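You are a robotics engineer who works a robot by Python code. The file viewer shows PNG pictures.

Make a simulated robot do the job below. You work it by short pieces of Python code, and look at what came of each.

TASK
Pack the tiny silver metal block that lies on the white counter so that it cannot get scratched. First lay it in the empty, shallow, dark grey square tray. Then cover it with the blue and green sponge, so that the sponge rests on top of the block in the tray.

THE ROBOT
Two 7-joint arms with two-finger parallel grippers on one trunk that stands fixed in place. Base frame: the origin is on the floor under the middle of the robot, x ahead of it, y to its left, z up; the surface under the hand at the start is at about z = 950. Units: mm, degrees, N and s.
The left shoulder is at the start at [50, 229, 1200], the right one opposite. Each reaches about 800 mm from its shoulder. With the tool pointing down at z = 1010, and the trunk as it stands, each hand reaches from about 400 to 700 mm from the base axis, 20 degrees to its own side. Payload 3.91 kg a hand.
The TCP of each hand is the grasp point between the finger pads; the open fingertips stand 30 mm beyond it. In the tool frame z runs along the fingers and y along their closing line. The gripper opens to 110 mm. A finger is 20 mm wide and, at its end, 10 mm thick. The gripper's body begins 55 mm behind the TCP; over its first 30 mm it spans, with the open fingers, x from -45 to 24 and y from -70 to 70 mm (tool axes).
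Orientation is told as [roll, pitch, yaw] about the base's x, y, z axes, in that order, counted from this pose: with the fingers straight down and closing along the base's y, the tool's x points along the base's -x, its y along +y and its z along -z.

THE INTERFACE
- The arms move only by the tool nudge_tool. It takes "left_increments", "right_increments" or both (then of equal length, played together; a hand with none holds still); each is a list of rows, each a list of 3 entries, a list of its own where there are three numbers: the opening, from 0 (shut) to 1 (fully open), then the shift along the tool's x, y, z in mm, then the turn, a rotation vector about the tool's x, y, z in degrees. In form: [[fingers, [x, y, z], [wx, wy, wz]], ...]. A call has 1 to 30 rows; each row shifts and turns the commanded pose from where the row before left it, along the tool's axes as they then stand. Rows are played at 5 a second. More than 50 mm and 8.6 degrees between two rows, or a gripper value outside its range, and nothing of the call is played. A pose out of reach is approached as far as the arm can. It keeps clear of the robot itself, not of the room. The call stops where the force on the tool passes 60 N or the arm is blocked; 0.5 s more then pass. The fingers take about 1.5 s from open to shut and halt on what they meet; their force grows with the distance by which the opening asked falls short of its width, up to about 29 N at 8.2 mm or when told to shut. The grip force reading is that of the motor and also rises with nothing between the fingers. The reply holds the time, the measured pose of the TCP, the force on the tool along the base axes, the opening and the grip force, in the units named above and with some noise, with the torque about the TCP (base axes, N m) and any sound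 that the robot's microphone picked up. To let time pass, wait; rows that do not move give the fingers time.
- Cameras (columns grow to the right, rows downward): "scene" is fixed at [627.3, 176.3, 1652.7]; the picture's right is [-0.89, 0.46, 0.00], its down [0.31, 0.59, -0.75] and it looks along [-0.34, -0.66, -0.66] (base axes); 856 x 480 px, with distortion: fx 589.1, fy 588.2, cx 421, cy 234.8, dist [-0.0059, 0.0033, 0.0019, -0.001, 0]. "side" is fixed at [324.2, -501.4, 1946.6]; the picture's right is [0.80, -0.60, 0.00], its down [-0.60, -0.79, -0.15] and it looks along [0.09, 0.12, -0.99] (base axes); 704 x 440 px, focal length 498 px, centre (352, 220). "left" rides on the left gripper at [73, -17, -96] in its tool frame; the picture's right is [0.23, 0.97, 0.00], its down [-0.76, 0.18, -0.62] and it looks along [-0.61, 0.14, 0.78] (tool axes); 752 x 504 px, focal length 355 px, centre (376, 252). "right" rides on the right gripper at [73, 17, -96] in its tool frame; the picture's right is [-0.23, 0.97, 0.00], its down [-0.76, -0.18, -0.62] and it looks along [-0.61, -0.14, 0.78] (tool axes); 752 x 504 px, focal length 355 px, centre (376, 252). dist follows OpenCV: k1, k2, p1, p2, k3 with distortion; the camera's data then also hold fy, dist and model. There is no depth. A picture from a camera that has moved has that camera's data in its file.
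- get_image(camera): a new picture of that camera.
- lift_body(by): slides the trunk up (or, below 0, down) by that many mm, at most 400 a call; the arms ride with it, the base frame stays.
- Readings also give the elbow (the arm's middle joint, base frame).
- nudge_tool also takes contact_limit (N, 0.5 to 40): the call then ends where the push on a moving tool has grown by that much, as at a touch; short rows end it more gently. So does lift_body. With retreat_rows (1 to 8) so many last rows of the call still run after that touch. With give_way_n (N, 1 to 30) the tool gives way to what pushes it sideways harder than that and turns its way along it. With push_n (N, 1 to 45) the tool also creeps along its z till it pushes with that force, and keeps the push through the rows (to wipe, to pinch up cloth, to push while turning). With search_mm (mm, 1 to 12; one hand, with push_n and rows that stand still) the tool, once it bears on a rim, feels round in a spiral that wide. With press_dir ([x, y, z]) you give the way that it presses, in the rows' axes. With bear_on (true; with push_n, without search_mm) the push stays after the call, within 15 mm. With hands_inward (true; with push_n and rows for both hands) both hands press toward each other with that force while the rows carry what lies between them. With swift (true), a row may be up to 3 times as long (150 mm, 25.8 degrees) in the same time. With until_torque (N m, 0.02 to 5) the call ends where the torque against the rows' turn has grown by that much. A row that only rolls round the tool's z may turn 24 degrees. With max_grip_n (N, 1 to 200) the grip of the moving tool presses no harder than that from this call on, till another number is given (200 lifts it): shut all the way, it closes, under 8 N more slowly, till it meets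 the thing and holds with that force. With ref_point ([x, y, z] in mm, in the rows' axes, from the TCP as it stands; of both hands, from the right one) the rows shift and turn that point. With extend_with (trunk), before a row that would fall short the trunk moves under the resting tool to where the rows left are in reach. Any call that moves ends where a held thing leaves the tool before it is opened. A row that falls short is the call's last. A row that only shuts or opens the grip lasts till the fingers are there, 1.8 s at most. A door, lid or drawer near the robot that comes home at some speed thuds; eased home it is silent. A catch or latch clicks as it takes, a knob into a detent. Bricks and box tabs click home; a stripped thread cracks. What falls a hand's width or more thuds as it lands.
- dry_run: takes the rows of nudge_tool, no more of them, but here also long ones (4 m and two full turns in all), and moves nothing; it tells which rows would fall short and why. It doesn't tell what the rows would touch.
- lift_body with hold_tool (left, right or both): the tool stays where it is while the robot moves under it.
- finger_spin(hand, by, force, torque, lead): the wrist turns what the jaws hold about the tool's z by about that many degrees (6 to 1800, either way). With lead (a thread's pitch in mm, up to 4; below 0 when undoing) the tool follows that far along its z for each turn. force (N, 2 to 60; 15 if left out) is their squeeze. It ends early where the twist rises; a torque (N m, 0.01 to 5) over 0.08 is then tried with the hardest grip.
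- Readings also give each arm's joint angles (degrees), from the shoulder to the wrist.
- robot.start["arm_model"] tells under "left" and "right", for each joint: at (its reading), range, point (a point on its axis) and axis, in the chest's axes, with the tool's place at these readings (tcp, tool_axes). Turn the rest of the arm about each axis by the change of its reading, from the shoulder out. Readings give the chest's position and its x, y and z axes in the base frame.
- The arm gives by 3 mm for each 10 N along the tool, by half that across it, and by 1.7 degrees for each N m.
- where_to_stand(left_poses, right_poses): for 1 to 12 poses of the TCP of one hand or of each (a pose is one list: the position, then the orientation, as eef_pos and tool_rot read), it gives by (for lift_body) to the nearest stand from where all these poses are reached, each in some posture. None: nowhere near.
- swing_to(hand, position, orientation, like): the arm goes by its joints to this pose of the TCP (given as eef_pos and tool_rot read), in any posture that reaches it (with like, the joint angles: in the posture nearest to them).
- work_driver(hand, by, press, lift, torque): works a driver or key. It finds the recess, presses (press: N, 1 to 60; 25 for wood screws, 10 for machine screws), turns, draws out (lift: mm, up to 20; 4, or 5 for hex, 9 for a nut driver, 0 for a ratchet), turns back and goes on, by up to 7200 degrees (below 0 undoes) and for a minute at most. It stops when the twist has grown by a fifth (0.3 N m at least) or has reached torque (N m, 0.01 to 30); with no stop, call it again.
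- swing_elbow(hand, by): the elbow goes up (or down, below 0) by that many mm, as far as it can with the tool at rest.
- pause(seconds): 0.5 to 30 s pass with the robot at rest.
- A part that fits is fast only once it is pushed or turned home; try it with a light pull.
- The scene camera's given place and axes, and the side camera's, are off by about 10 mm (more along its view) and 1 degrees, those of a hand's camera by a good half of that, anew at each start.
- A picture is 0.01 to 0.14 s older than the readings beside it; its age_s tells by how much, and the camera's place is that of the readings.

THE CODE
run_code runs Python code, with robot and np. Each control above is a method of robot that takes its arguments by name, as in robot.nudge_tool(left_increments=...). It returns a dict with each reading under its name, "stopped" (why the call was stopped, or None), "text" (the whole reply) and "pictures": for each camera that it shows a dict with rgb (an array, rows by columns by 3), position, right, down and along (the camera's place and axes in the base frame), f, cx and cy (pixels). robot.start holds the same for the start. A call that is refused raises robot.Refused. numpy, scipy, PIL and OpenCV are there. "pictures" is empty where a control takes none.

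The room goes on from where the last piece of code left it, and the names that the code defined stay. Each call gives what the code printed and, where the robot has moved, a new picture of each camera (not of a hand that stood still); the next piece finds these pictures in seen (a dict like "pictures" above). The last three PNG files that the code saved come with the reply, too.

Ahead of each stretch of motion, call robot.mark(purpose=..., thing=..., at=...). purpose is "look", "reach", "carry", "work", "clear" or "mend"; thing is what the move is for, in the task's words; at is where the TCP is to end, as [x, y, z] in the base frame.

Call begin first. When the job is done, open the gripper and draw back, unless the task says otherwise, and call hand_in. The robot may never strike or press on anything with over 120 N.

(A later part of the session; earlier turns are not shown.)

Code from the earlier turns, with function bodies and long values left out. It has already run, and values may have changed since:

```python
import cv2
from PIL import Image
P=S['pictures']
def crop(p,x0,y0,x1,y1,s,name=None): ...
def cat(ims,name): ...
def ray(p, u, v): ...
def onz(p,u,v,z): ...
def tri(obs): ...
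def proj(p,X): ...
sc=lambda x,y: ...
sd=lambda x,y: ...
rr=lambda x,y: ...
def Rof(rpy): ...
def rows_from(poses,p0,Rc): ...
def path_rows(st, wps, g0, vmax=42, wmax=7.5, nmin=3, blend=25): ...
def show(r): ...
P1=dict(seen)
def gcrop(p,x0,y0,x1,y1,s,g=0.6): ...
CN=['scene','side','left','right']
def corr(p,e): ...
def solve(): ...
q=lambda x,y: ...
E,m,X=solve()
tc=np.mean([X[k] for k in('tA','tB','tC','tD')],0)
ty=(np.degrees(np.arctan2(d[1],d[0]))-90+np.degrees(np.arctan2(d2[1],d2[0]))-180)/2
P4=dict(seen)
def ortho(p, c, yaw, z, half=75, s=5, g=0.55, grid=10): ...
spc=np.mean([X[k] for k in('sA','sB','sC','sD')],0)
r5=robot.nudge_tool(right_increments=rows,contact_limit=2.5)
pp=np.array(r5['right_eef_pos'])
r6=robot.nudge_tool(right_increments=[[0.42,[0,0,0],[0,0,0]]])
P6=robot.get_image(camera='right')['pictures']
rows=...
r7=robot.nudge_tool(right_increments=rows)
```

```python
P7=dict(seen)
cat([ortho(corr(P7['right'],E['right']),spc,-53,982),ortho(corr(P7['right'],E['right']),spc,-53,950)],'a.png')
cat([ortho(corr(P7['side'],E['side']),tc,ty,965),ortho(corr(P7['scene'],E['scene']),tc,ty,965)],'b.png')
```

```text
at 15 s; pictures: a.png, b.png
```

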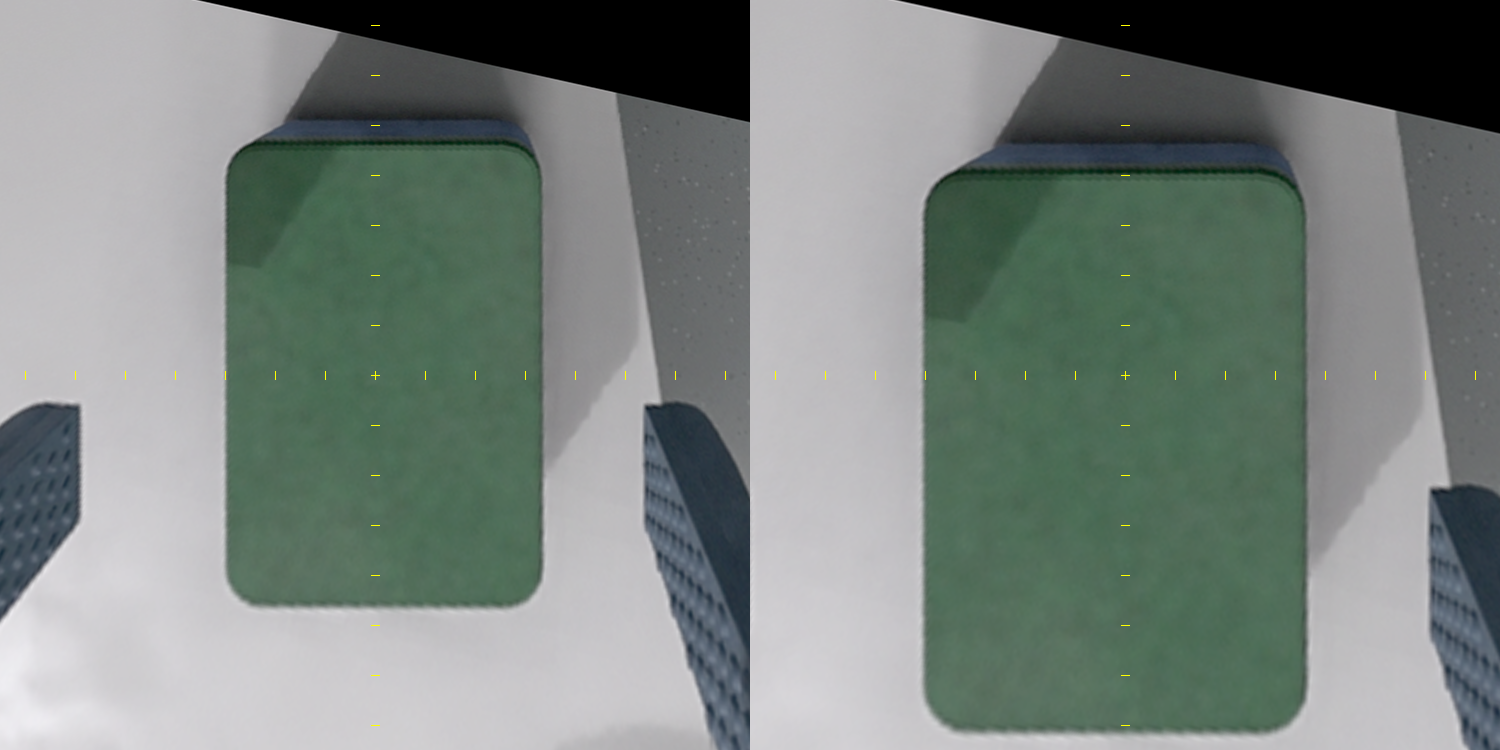

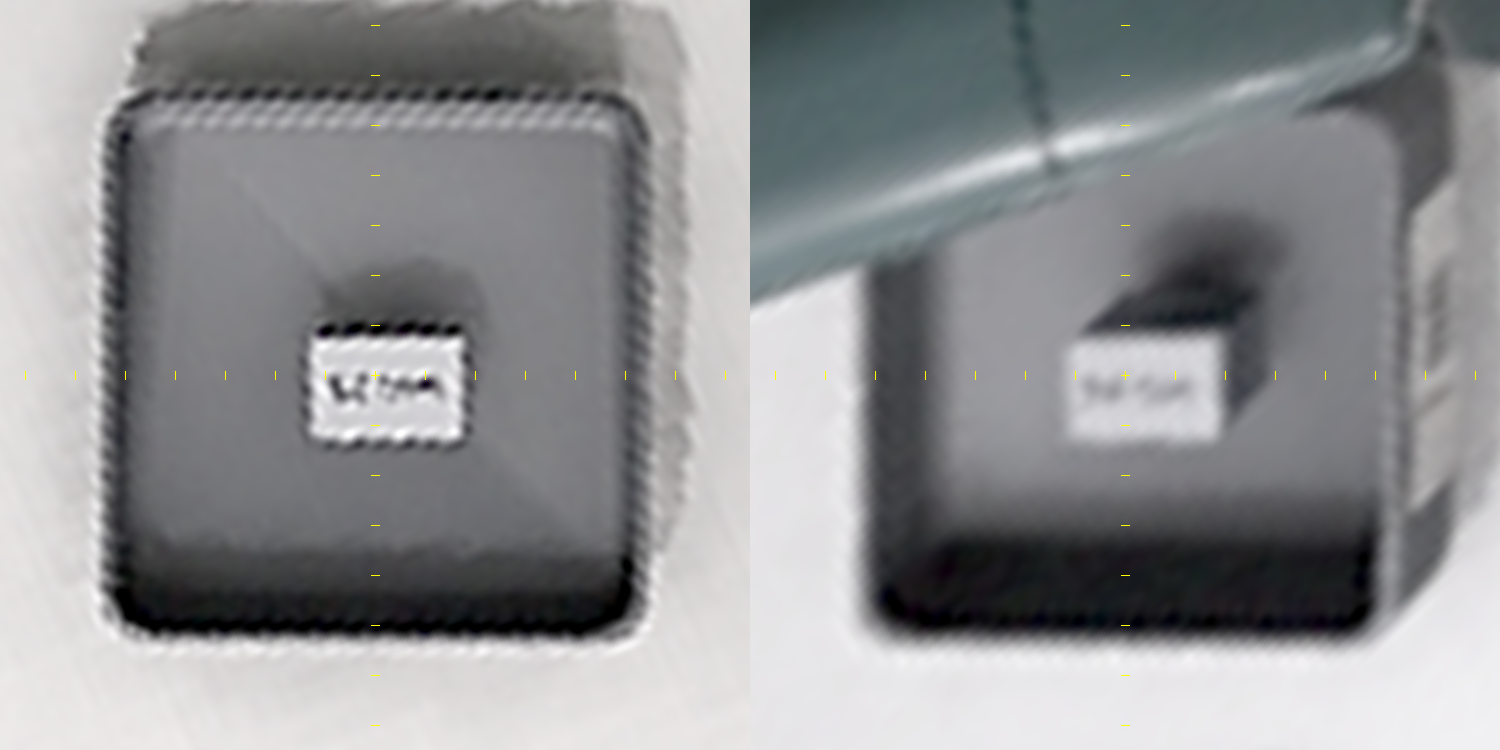

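```python
robot.mark(purpose="reach",thing="blue and green sponge",at=[486.2,-247.7,988])
st=dict(r7);st['right_eef_pos']=[485.4,-248.5,1039.2]
rows=path_rows(st,[([486.2,-247.7,988],-53,0.82)],0.82,vmax=22)
print(len(rows))
r8=robot.nudge_tool(right_increments=rows);show(r8)
assert r8['stopped'] is None and abs(r8['right_force'][2])<3
r9=robot.nudge_tool(right_increments=[[0.0,[0,0,0],[0,0,0]]],max_grip_n=8);show(r9)
P9=robot.get_image(camera='right')['pictures']
ortho(corr(P9['right'],E['right']),r9['right_eef_pos'],r9['right_tool_rot'][2],982).save('a.png')
```

```text
4
{'stopped': None, 'time': 16.2, 'right_eef_pos': [485.6, -248.3, 989.0], 'right_tool_rot': [0.0, -0.2, -53.0], 'right_force': [0.7, -0.4, -0.6], 'right_wrist_torque': [0.02, 0.03, 0.0], 'right_grip_width': 91.6, 'right_grasp_force': 0.1, 'right_joint angles': [-56.6, 144.2, 36.4, 96.6, -62.9, 58.1, -86.9], 'right_elbow': [274.1, -401.5, 1327.2], "right joints allow a turn about the tool's z of": [260.0, -90.0], 'chest position': [-0.5, -0.4, 1200.0]}
{'stopped': None, 'time': 19.6, 'right_eef_pos': [485.5, -248.5, 989.3], 'right_tool_rot': [0.0, -0.2, -53.0], 'right_force': [-1.0, -0.1, 0.5], 'right_mean force': [0.09, 0.07, 0.2], 'right_wrist_torque': [0.02, -0.01, -0.01], 'right_grip_width': 52.4, 'right_grasp_force': 4.5, 'right_joint angles': [-56.5, 144.2, 36.4, 96.6, -62.9, 58.1, -86.9], 'right_elbow': [272.7, -400.3, 1329.5], "right joints allow a turn about the tool's z of": [260.0, -90.0], 'chest position': [-0.5, -0.4, 1200.0]}
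at 20 s; pictures: scene, right, side, a.png
```

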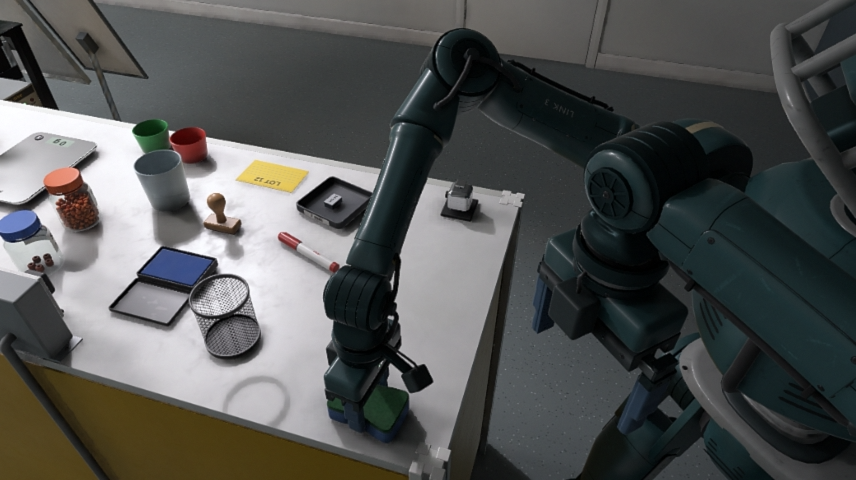

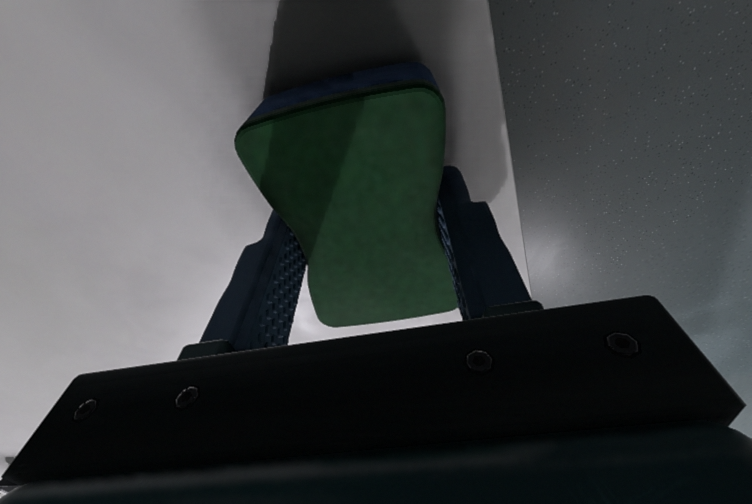

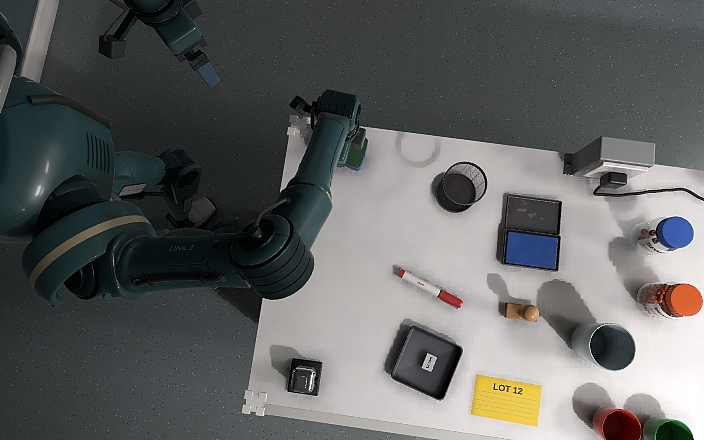

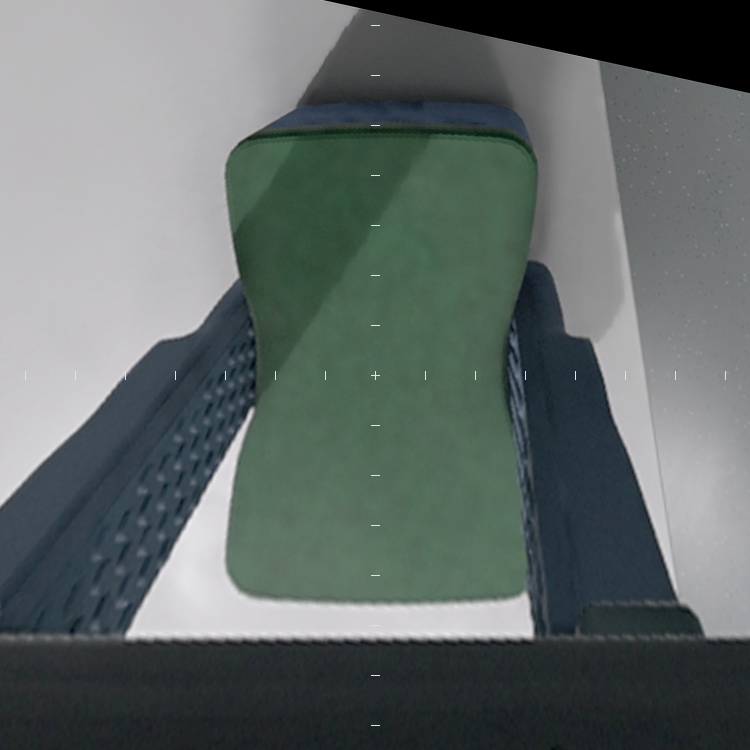

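```python
pg=np.array(r9['right_eef_pos'])
robot.mark(purpose="carry",thing="blue and green sponge",at=[364,-688,1004.5])
rows=path_rows(r9,[([pg[0],pg[1],1065],-53,0),([363.6,-687.5,1070],ty,0),([363.6,-687.5,1024],ty,0)],0,vmax=42,blend=40)
print(len(rows),robot.dry_run(right_increments=rows)['text'])
r10=robot.nudge_tool(right_increments=rows);show(r10)
g10=robot.get_image(camera='right');P10=g10['pictures'];print(g10['text'])
z=r10['right_eef_pos'][2]
cat([ortho(corr(P10['right'],E['right']),tc,ty,z-7.3),ortho(corr(P10['right'],E['right']),tc,ty,968)],'a.png')
```

```text
16 every row is in reach
{'stopped': None, 'time': 23.2, 'right_eef_pos': [362.7, -685.3, 1023.7], 'right_tool_rot': [0.2, 0.2, -60.9], 'right_force': [0.0, 0.1, 0.5], 'right_wrist_torque': [0.01, -0.01, 0.02], 'right_grip_width': 48.1, 'right_grasp_force': 6.1, 'right_joint angles': [-35.3, 102.5, 19.4, 57.5, -72.1, 81.9, -147.2], 'right_elbow': [109.2, -529.9, 1251.5], "right joints allow a turn about the tool's z of": [330.0, -20.0], 'chest position': [-0.7, -0.4, 1200.4]}
taken
at 23 s; pictures: scene, right, side, a.png
```

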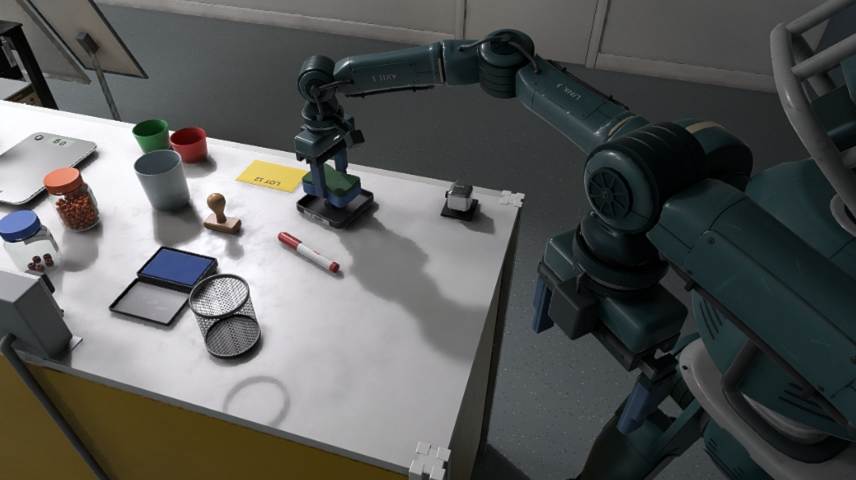

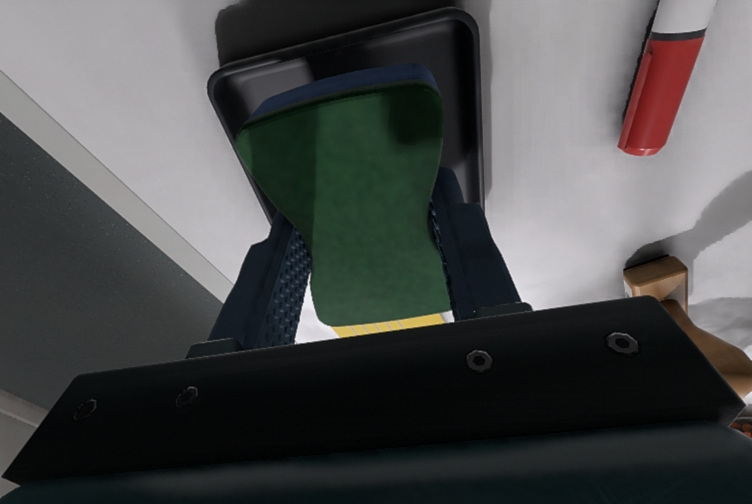

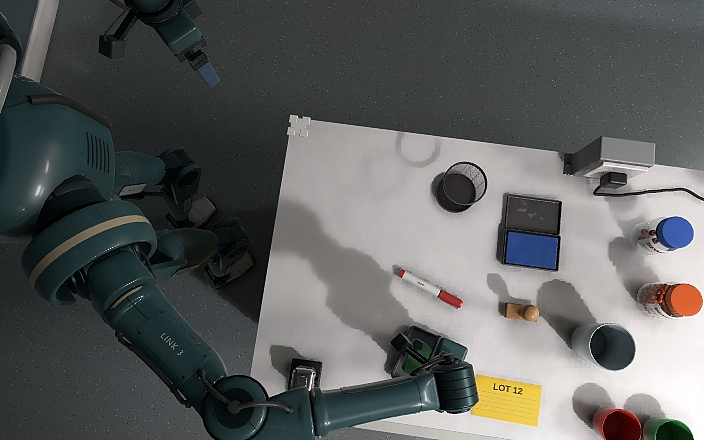

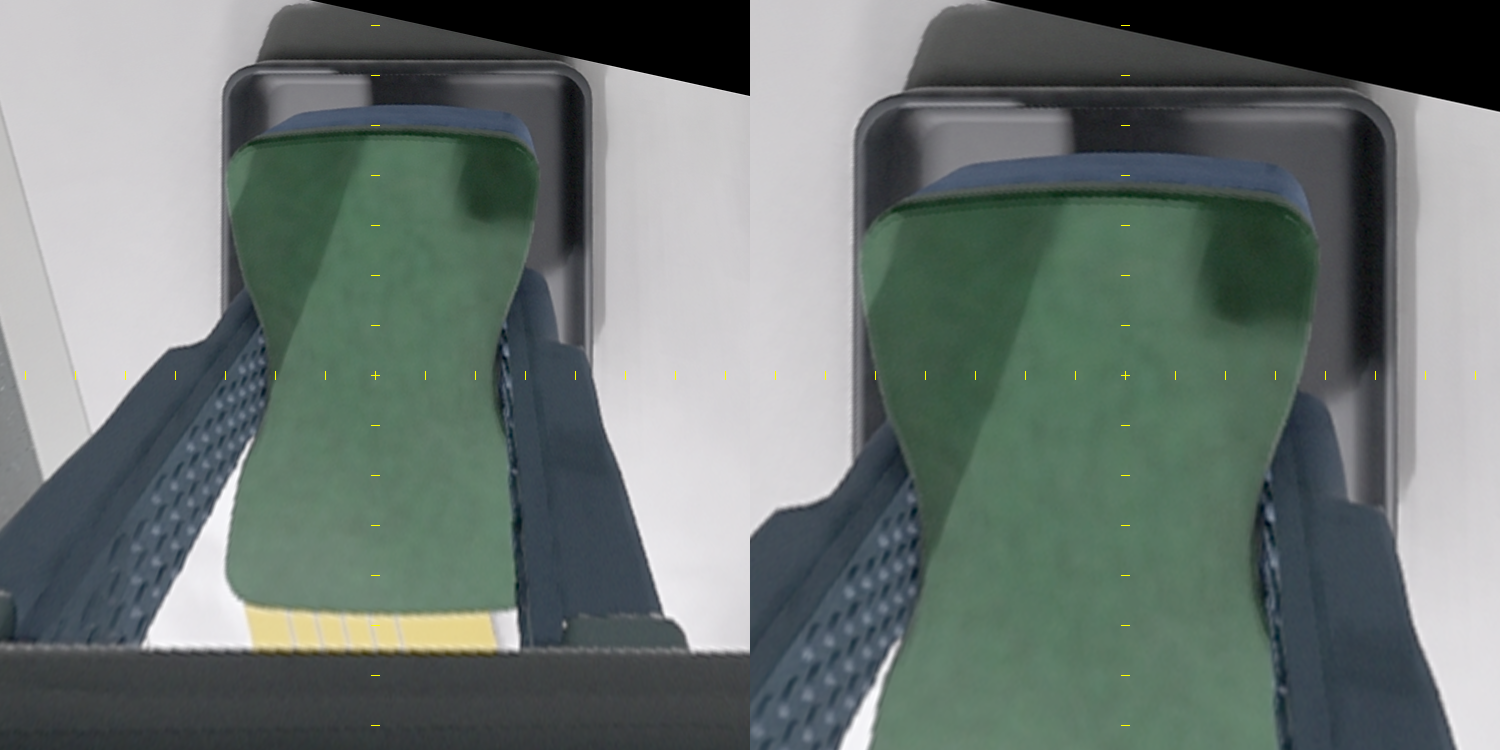

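```python
robot.mark(purpose="carry",thing="blue and green sponge",at=[363.8,-687.7,1004.2])
rows=[[0.0,[0,0,dz],[0,0,0]] for dz in [4.5,4.5,4,3,2,1.2,0.7]]
r11=robot.nudge_tool(right_increments=rows,contact_limit=2.5);show(r11)
P11=robot.get_image(camera='right')['pictures']
z=r11['right_eef_pos'][2]
cat([ortho(corr(P11['right'],E['right']),tc,ty,z-7.3),ortho(corr(P11['right'],E['right']),tc,ty,968)],'a.png')
gcrop(robot.get_image(camera='scene')['pictures']['scene'],285,150,385,240,8,.6).save('b.png')
```

```text
{'stopped': None, 'time': 24.8, 'right_eef_pos': [362.8, -686.4, 1003.7], 'right_tool_rot': [0.2, 0.2, -60.9], 'right_force': [-0.1, -0.3, 2.7], 'right_wrist_torque': [-0.02, 0.03, 0.0], 'right_grip_width': 48.2, 'right_grasp_force': 5.9, 'right_joint angles': [-39.6, 102.9, 19.5, 57.0, -69.7, 78.5, -147.8], 'right_elbow': [111.8, -529.8, 1245.2], "right joints allow a turn about the tool's z of": [330.0, -20.0], 'chest position': [-0.6, -0.2, 1200.4]}
at 25 s; pictures: scene, right, side, a.png, b.png
```

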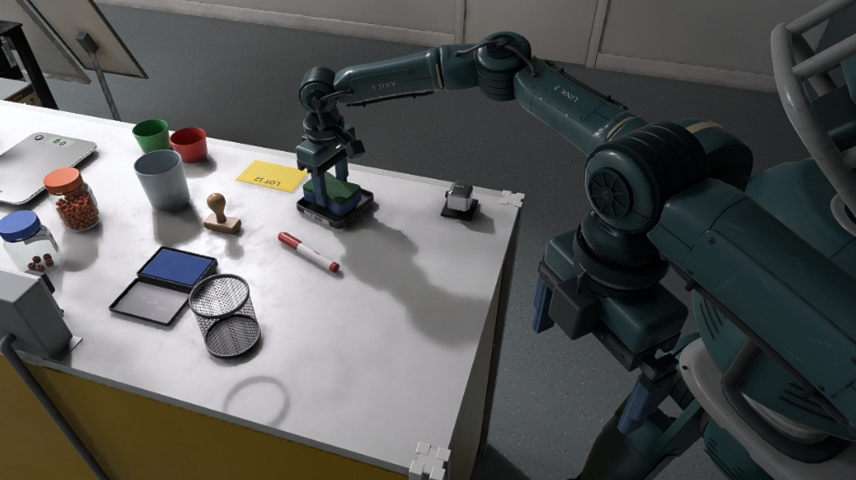

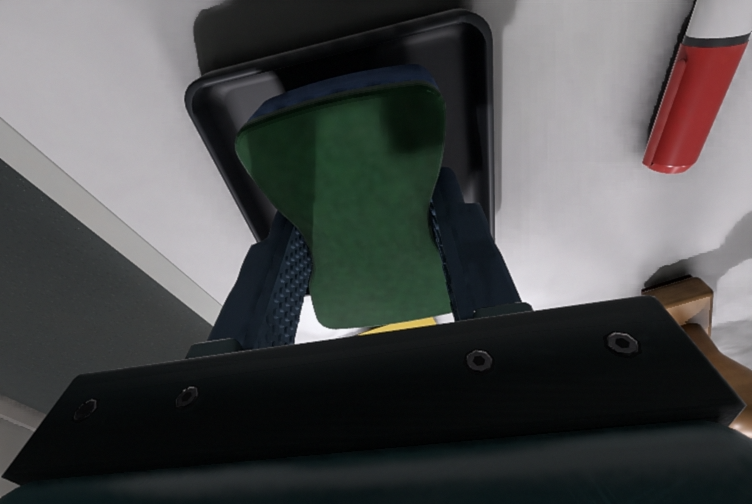

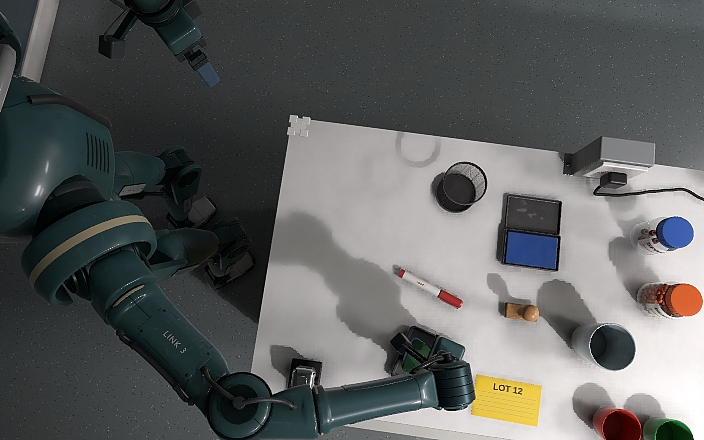

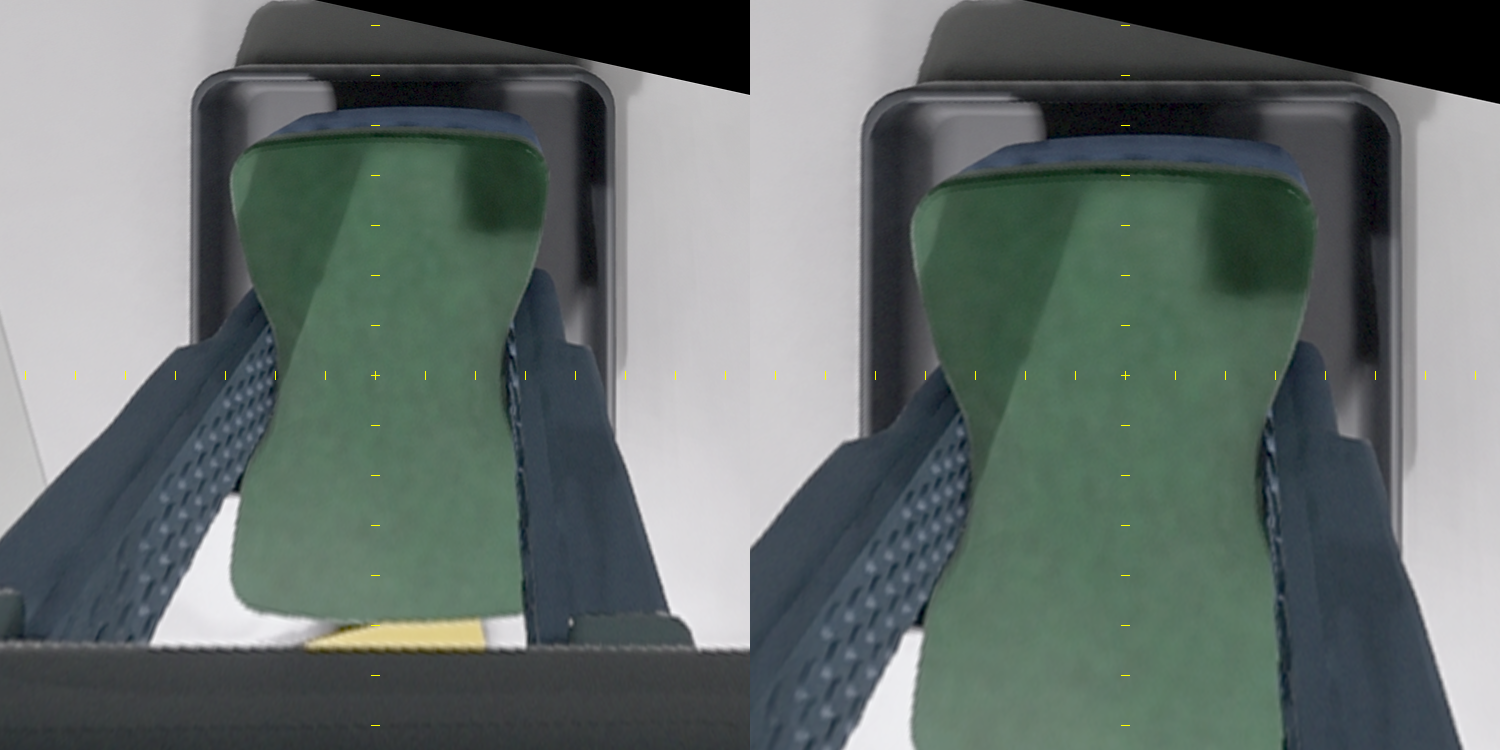

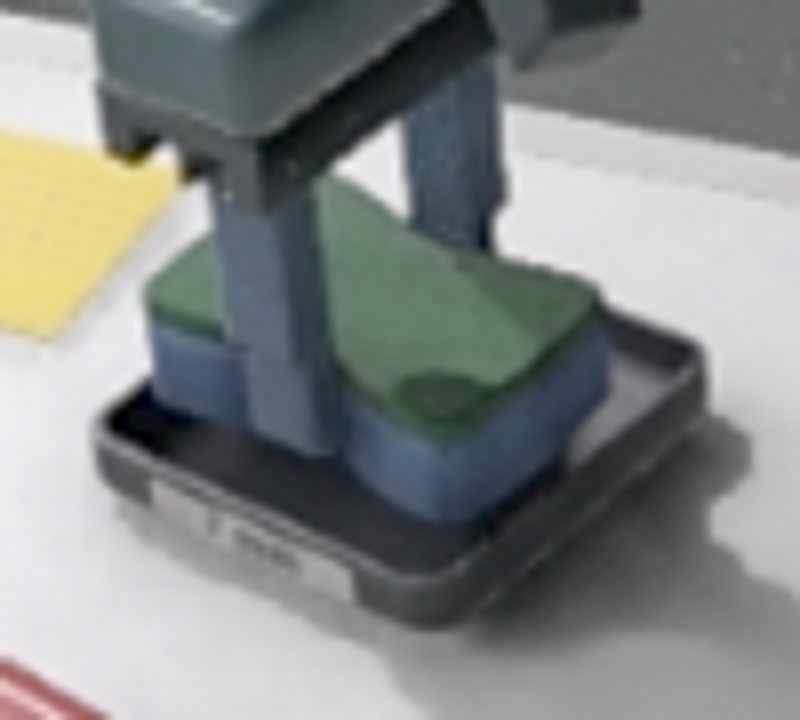

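```python
pp=np.array(r11['right_eef_pos'])
robot.mark(purpose="clear",thing="blue and green sponge",at=[350,-620,1130])
r12=robot.nudge_tool(right_increments=[[g,[0,0,0],[0,0,0]] for g in (0.52,0.62,0.78)]);show(r12)
P12=robot.get_image(camera='right')['pictures']
ortho(corr(P12['right'],E['right']),tc,ty,997).save('a.png')
assert r12['right_grip_width']>78
rows=path_rows(r12,[([pp[0],pp[1],1085],ty,0.78),([350,-620,1130],ty,0.78)],0.78,vmax=36,blend=30)
print(len(rows),robot.dry_run(right_increments=rows)['text'])
r13=robot.nudge_tool(right_increments=rows);show(r13)
Pf={c:robot.get_image(camera=c)['pictures'][c] for c in('scene','side','right')}
cat([gcrop(Pf['scene'],285,150,385,240,8,.6),gcrop(Pf['side'],380,315,470,405,8,.6)],'b.png')
cat([ortho(corr(Pf[c],E[c]),tc,ty,997,half=70,s=3) for c in('scene','side','right')],'c.png')
```

```text
{'stopped': None, 'time': 26.2, 'right_eef_pos': [362.9, -685.7, 1002.2], 'right_tool_rot': [0.2, 0.2, -60.9], 'right_force': [0.4, -0.1, 0.1], 'right_mean force': [-0.13, 0.0, 0.58], 'right_wrist_torque': [0.01, -0.01, 0.01], 'right_grip_width': 85.9, 'right_grasp_force': 0.0, 'right_joint angles': [-39.0, 102.5, 19.3, 57.5, -70.3, 78.6, -147.5], 'right_elbow': [109.5, -531.3, 1243.8], "right joints allow a turn about the tool's z of": [330.0, -20.0], 'chest position': [-0.5, -0.4, 1200.4]}
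7 every row is in reach
{'stopped': None, 'time': 28.1, 'right_eef_pos': [350.3, -619.2, 1127.9], 'right_tool_rot': [-0.1, -0.1, -60.7], 'right_force': [-0.1, 0.1, 0.0], 'right_wrist_torque': [-0.01, -0.01, -0.02], 'right_grip_width': 85.9, 'right_grasp_force': 0.1, 'right_joint angles': [-4.7, 96.2, 18.8, 75.9, -87.6, 105.2, -131.7], 'right_elbow': [73.7, -538.5, 1240.0], "right joints allow a turn about the tool's z of": [300.0, -40.0], 'chest position': [0.3, -0.2, 1200.2]}
at 28 s; pictures: scene, right, side, a.png, b.png, c.png
```

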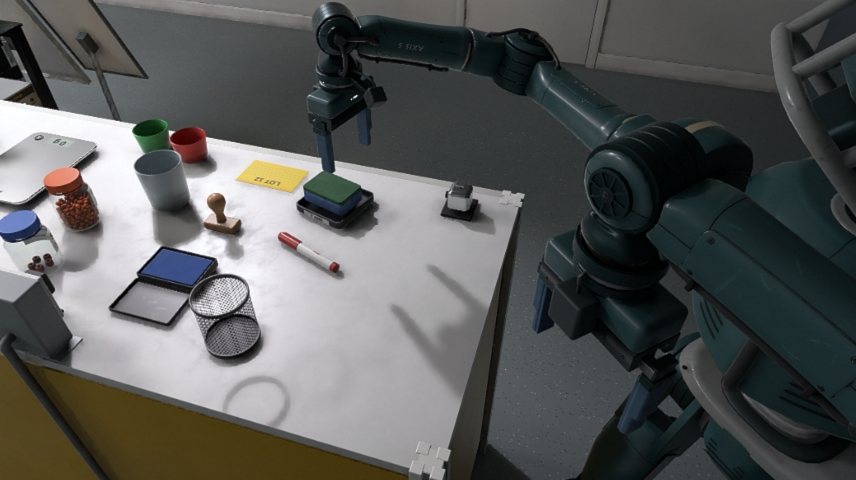

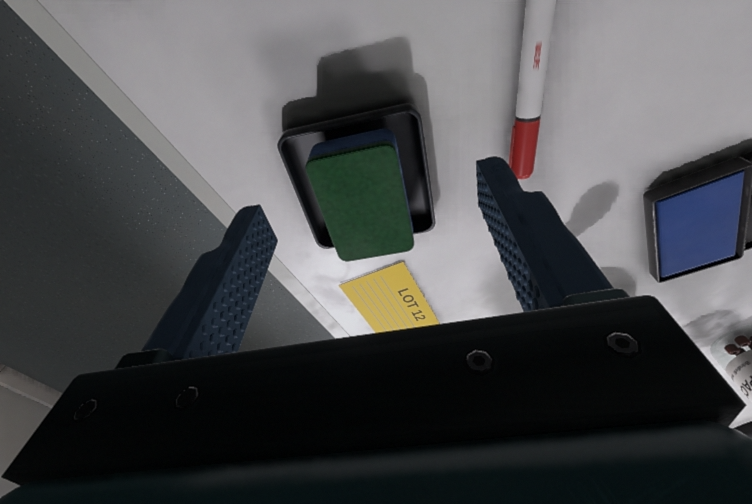

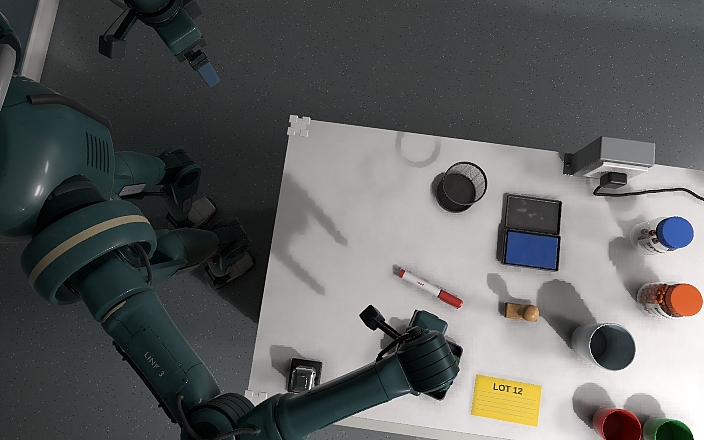

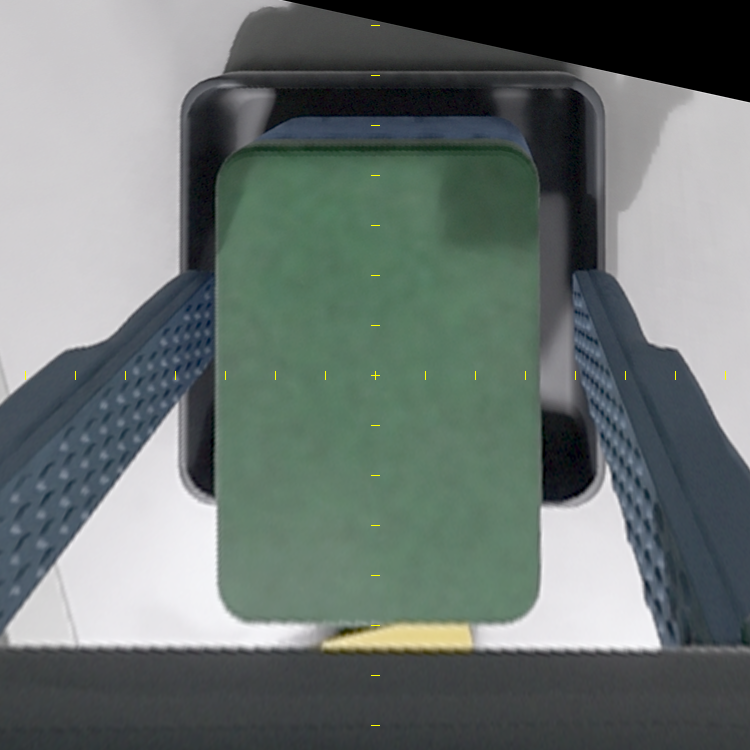

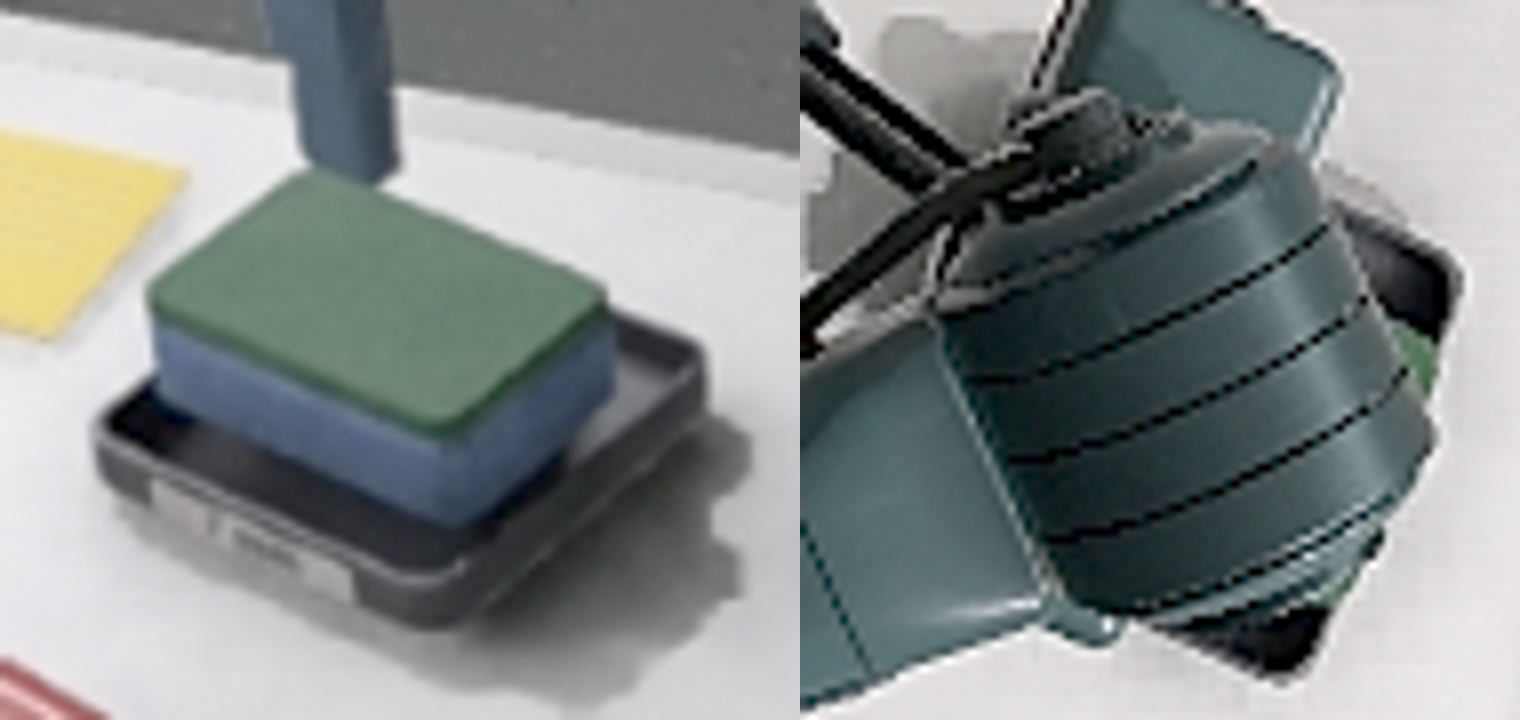

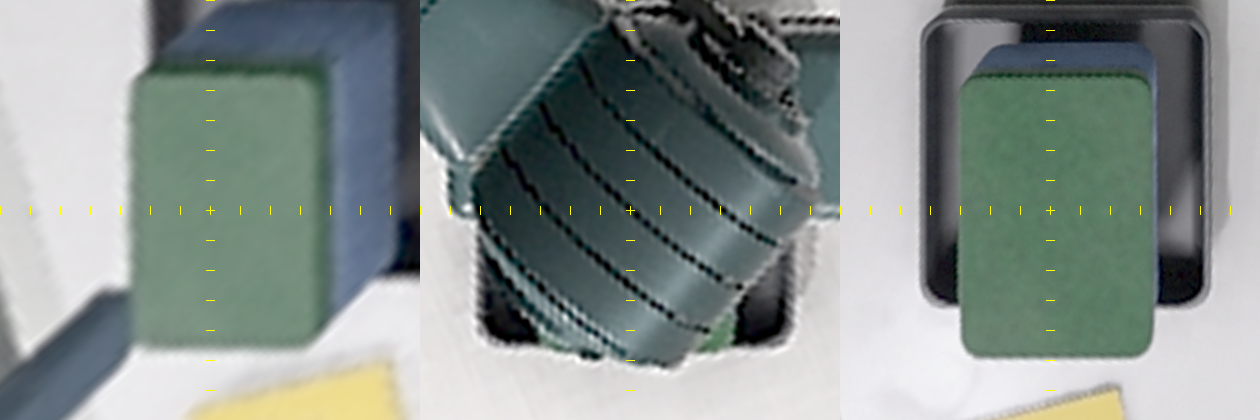

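Request:
hand_in()

```text
Handed in.
```

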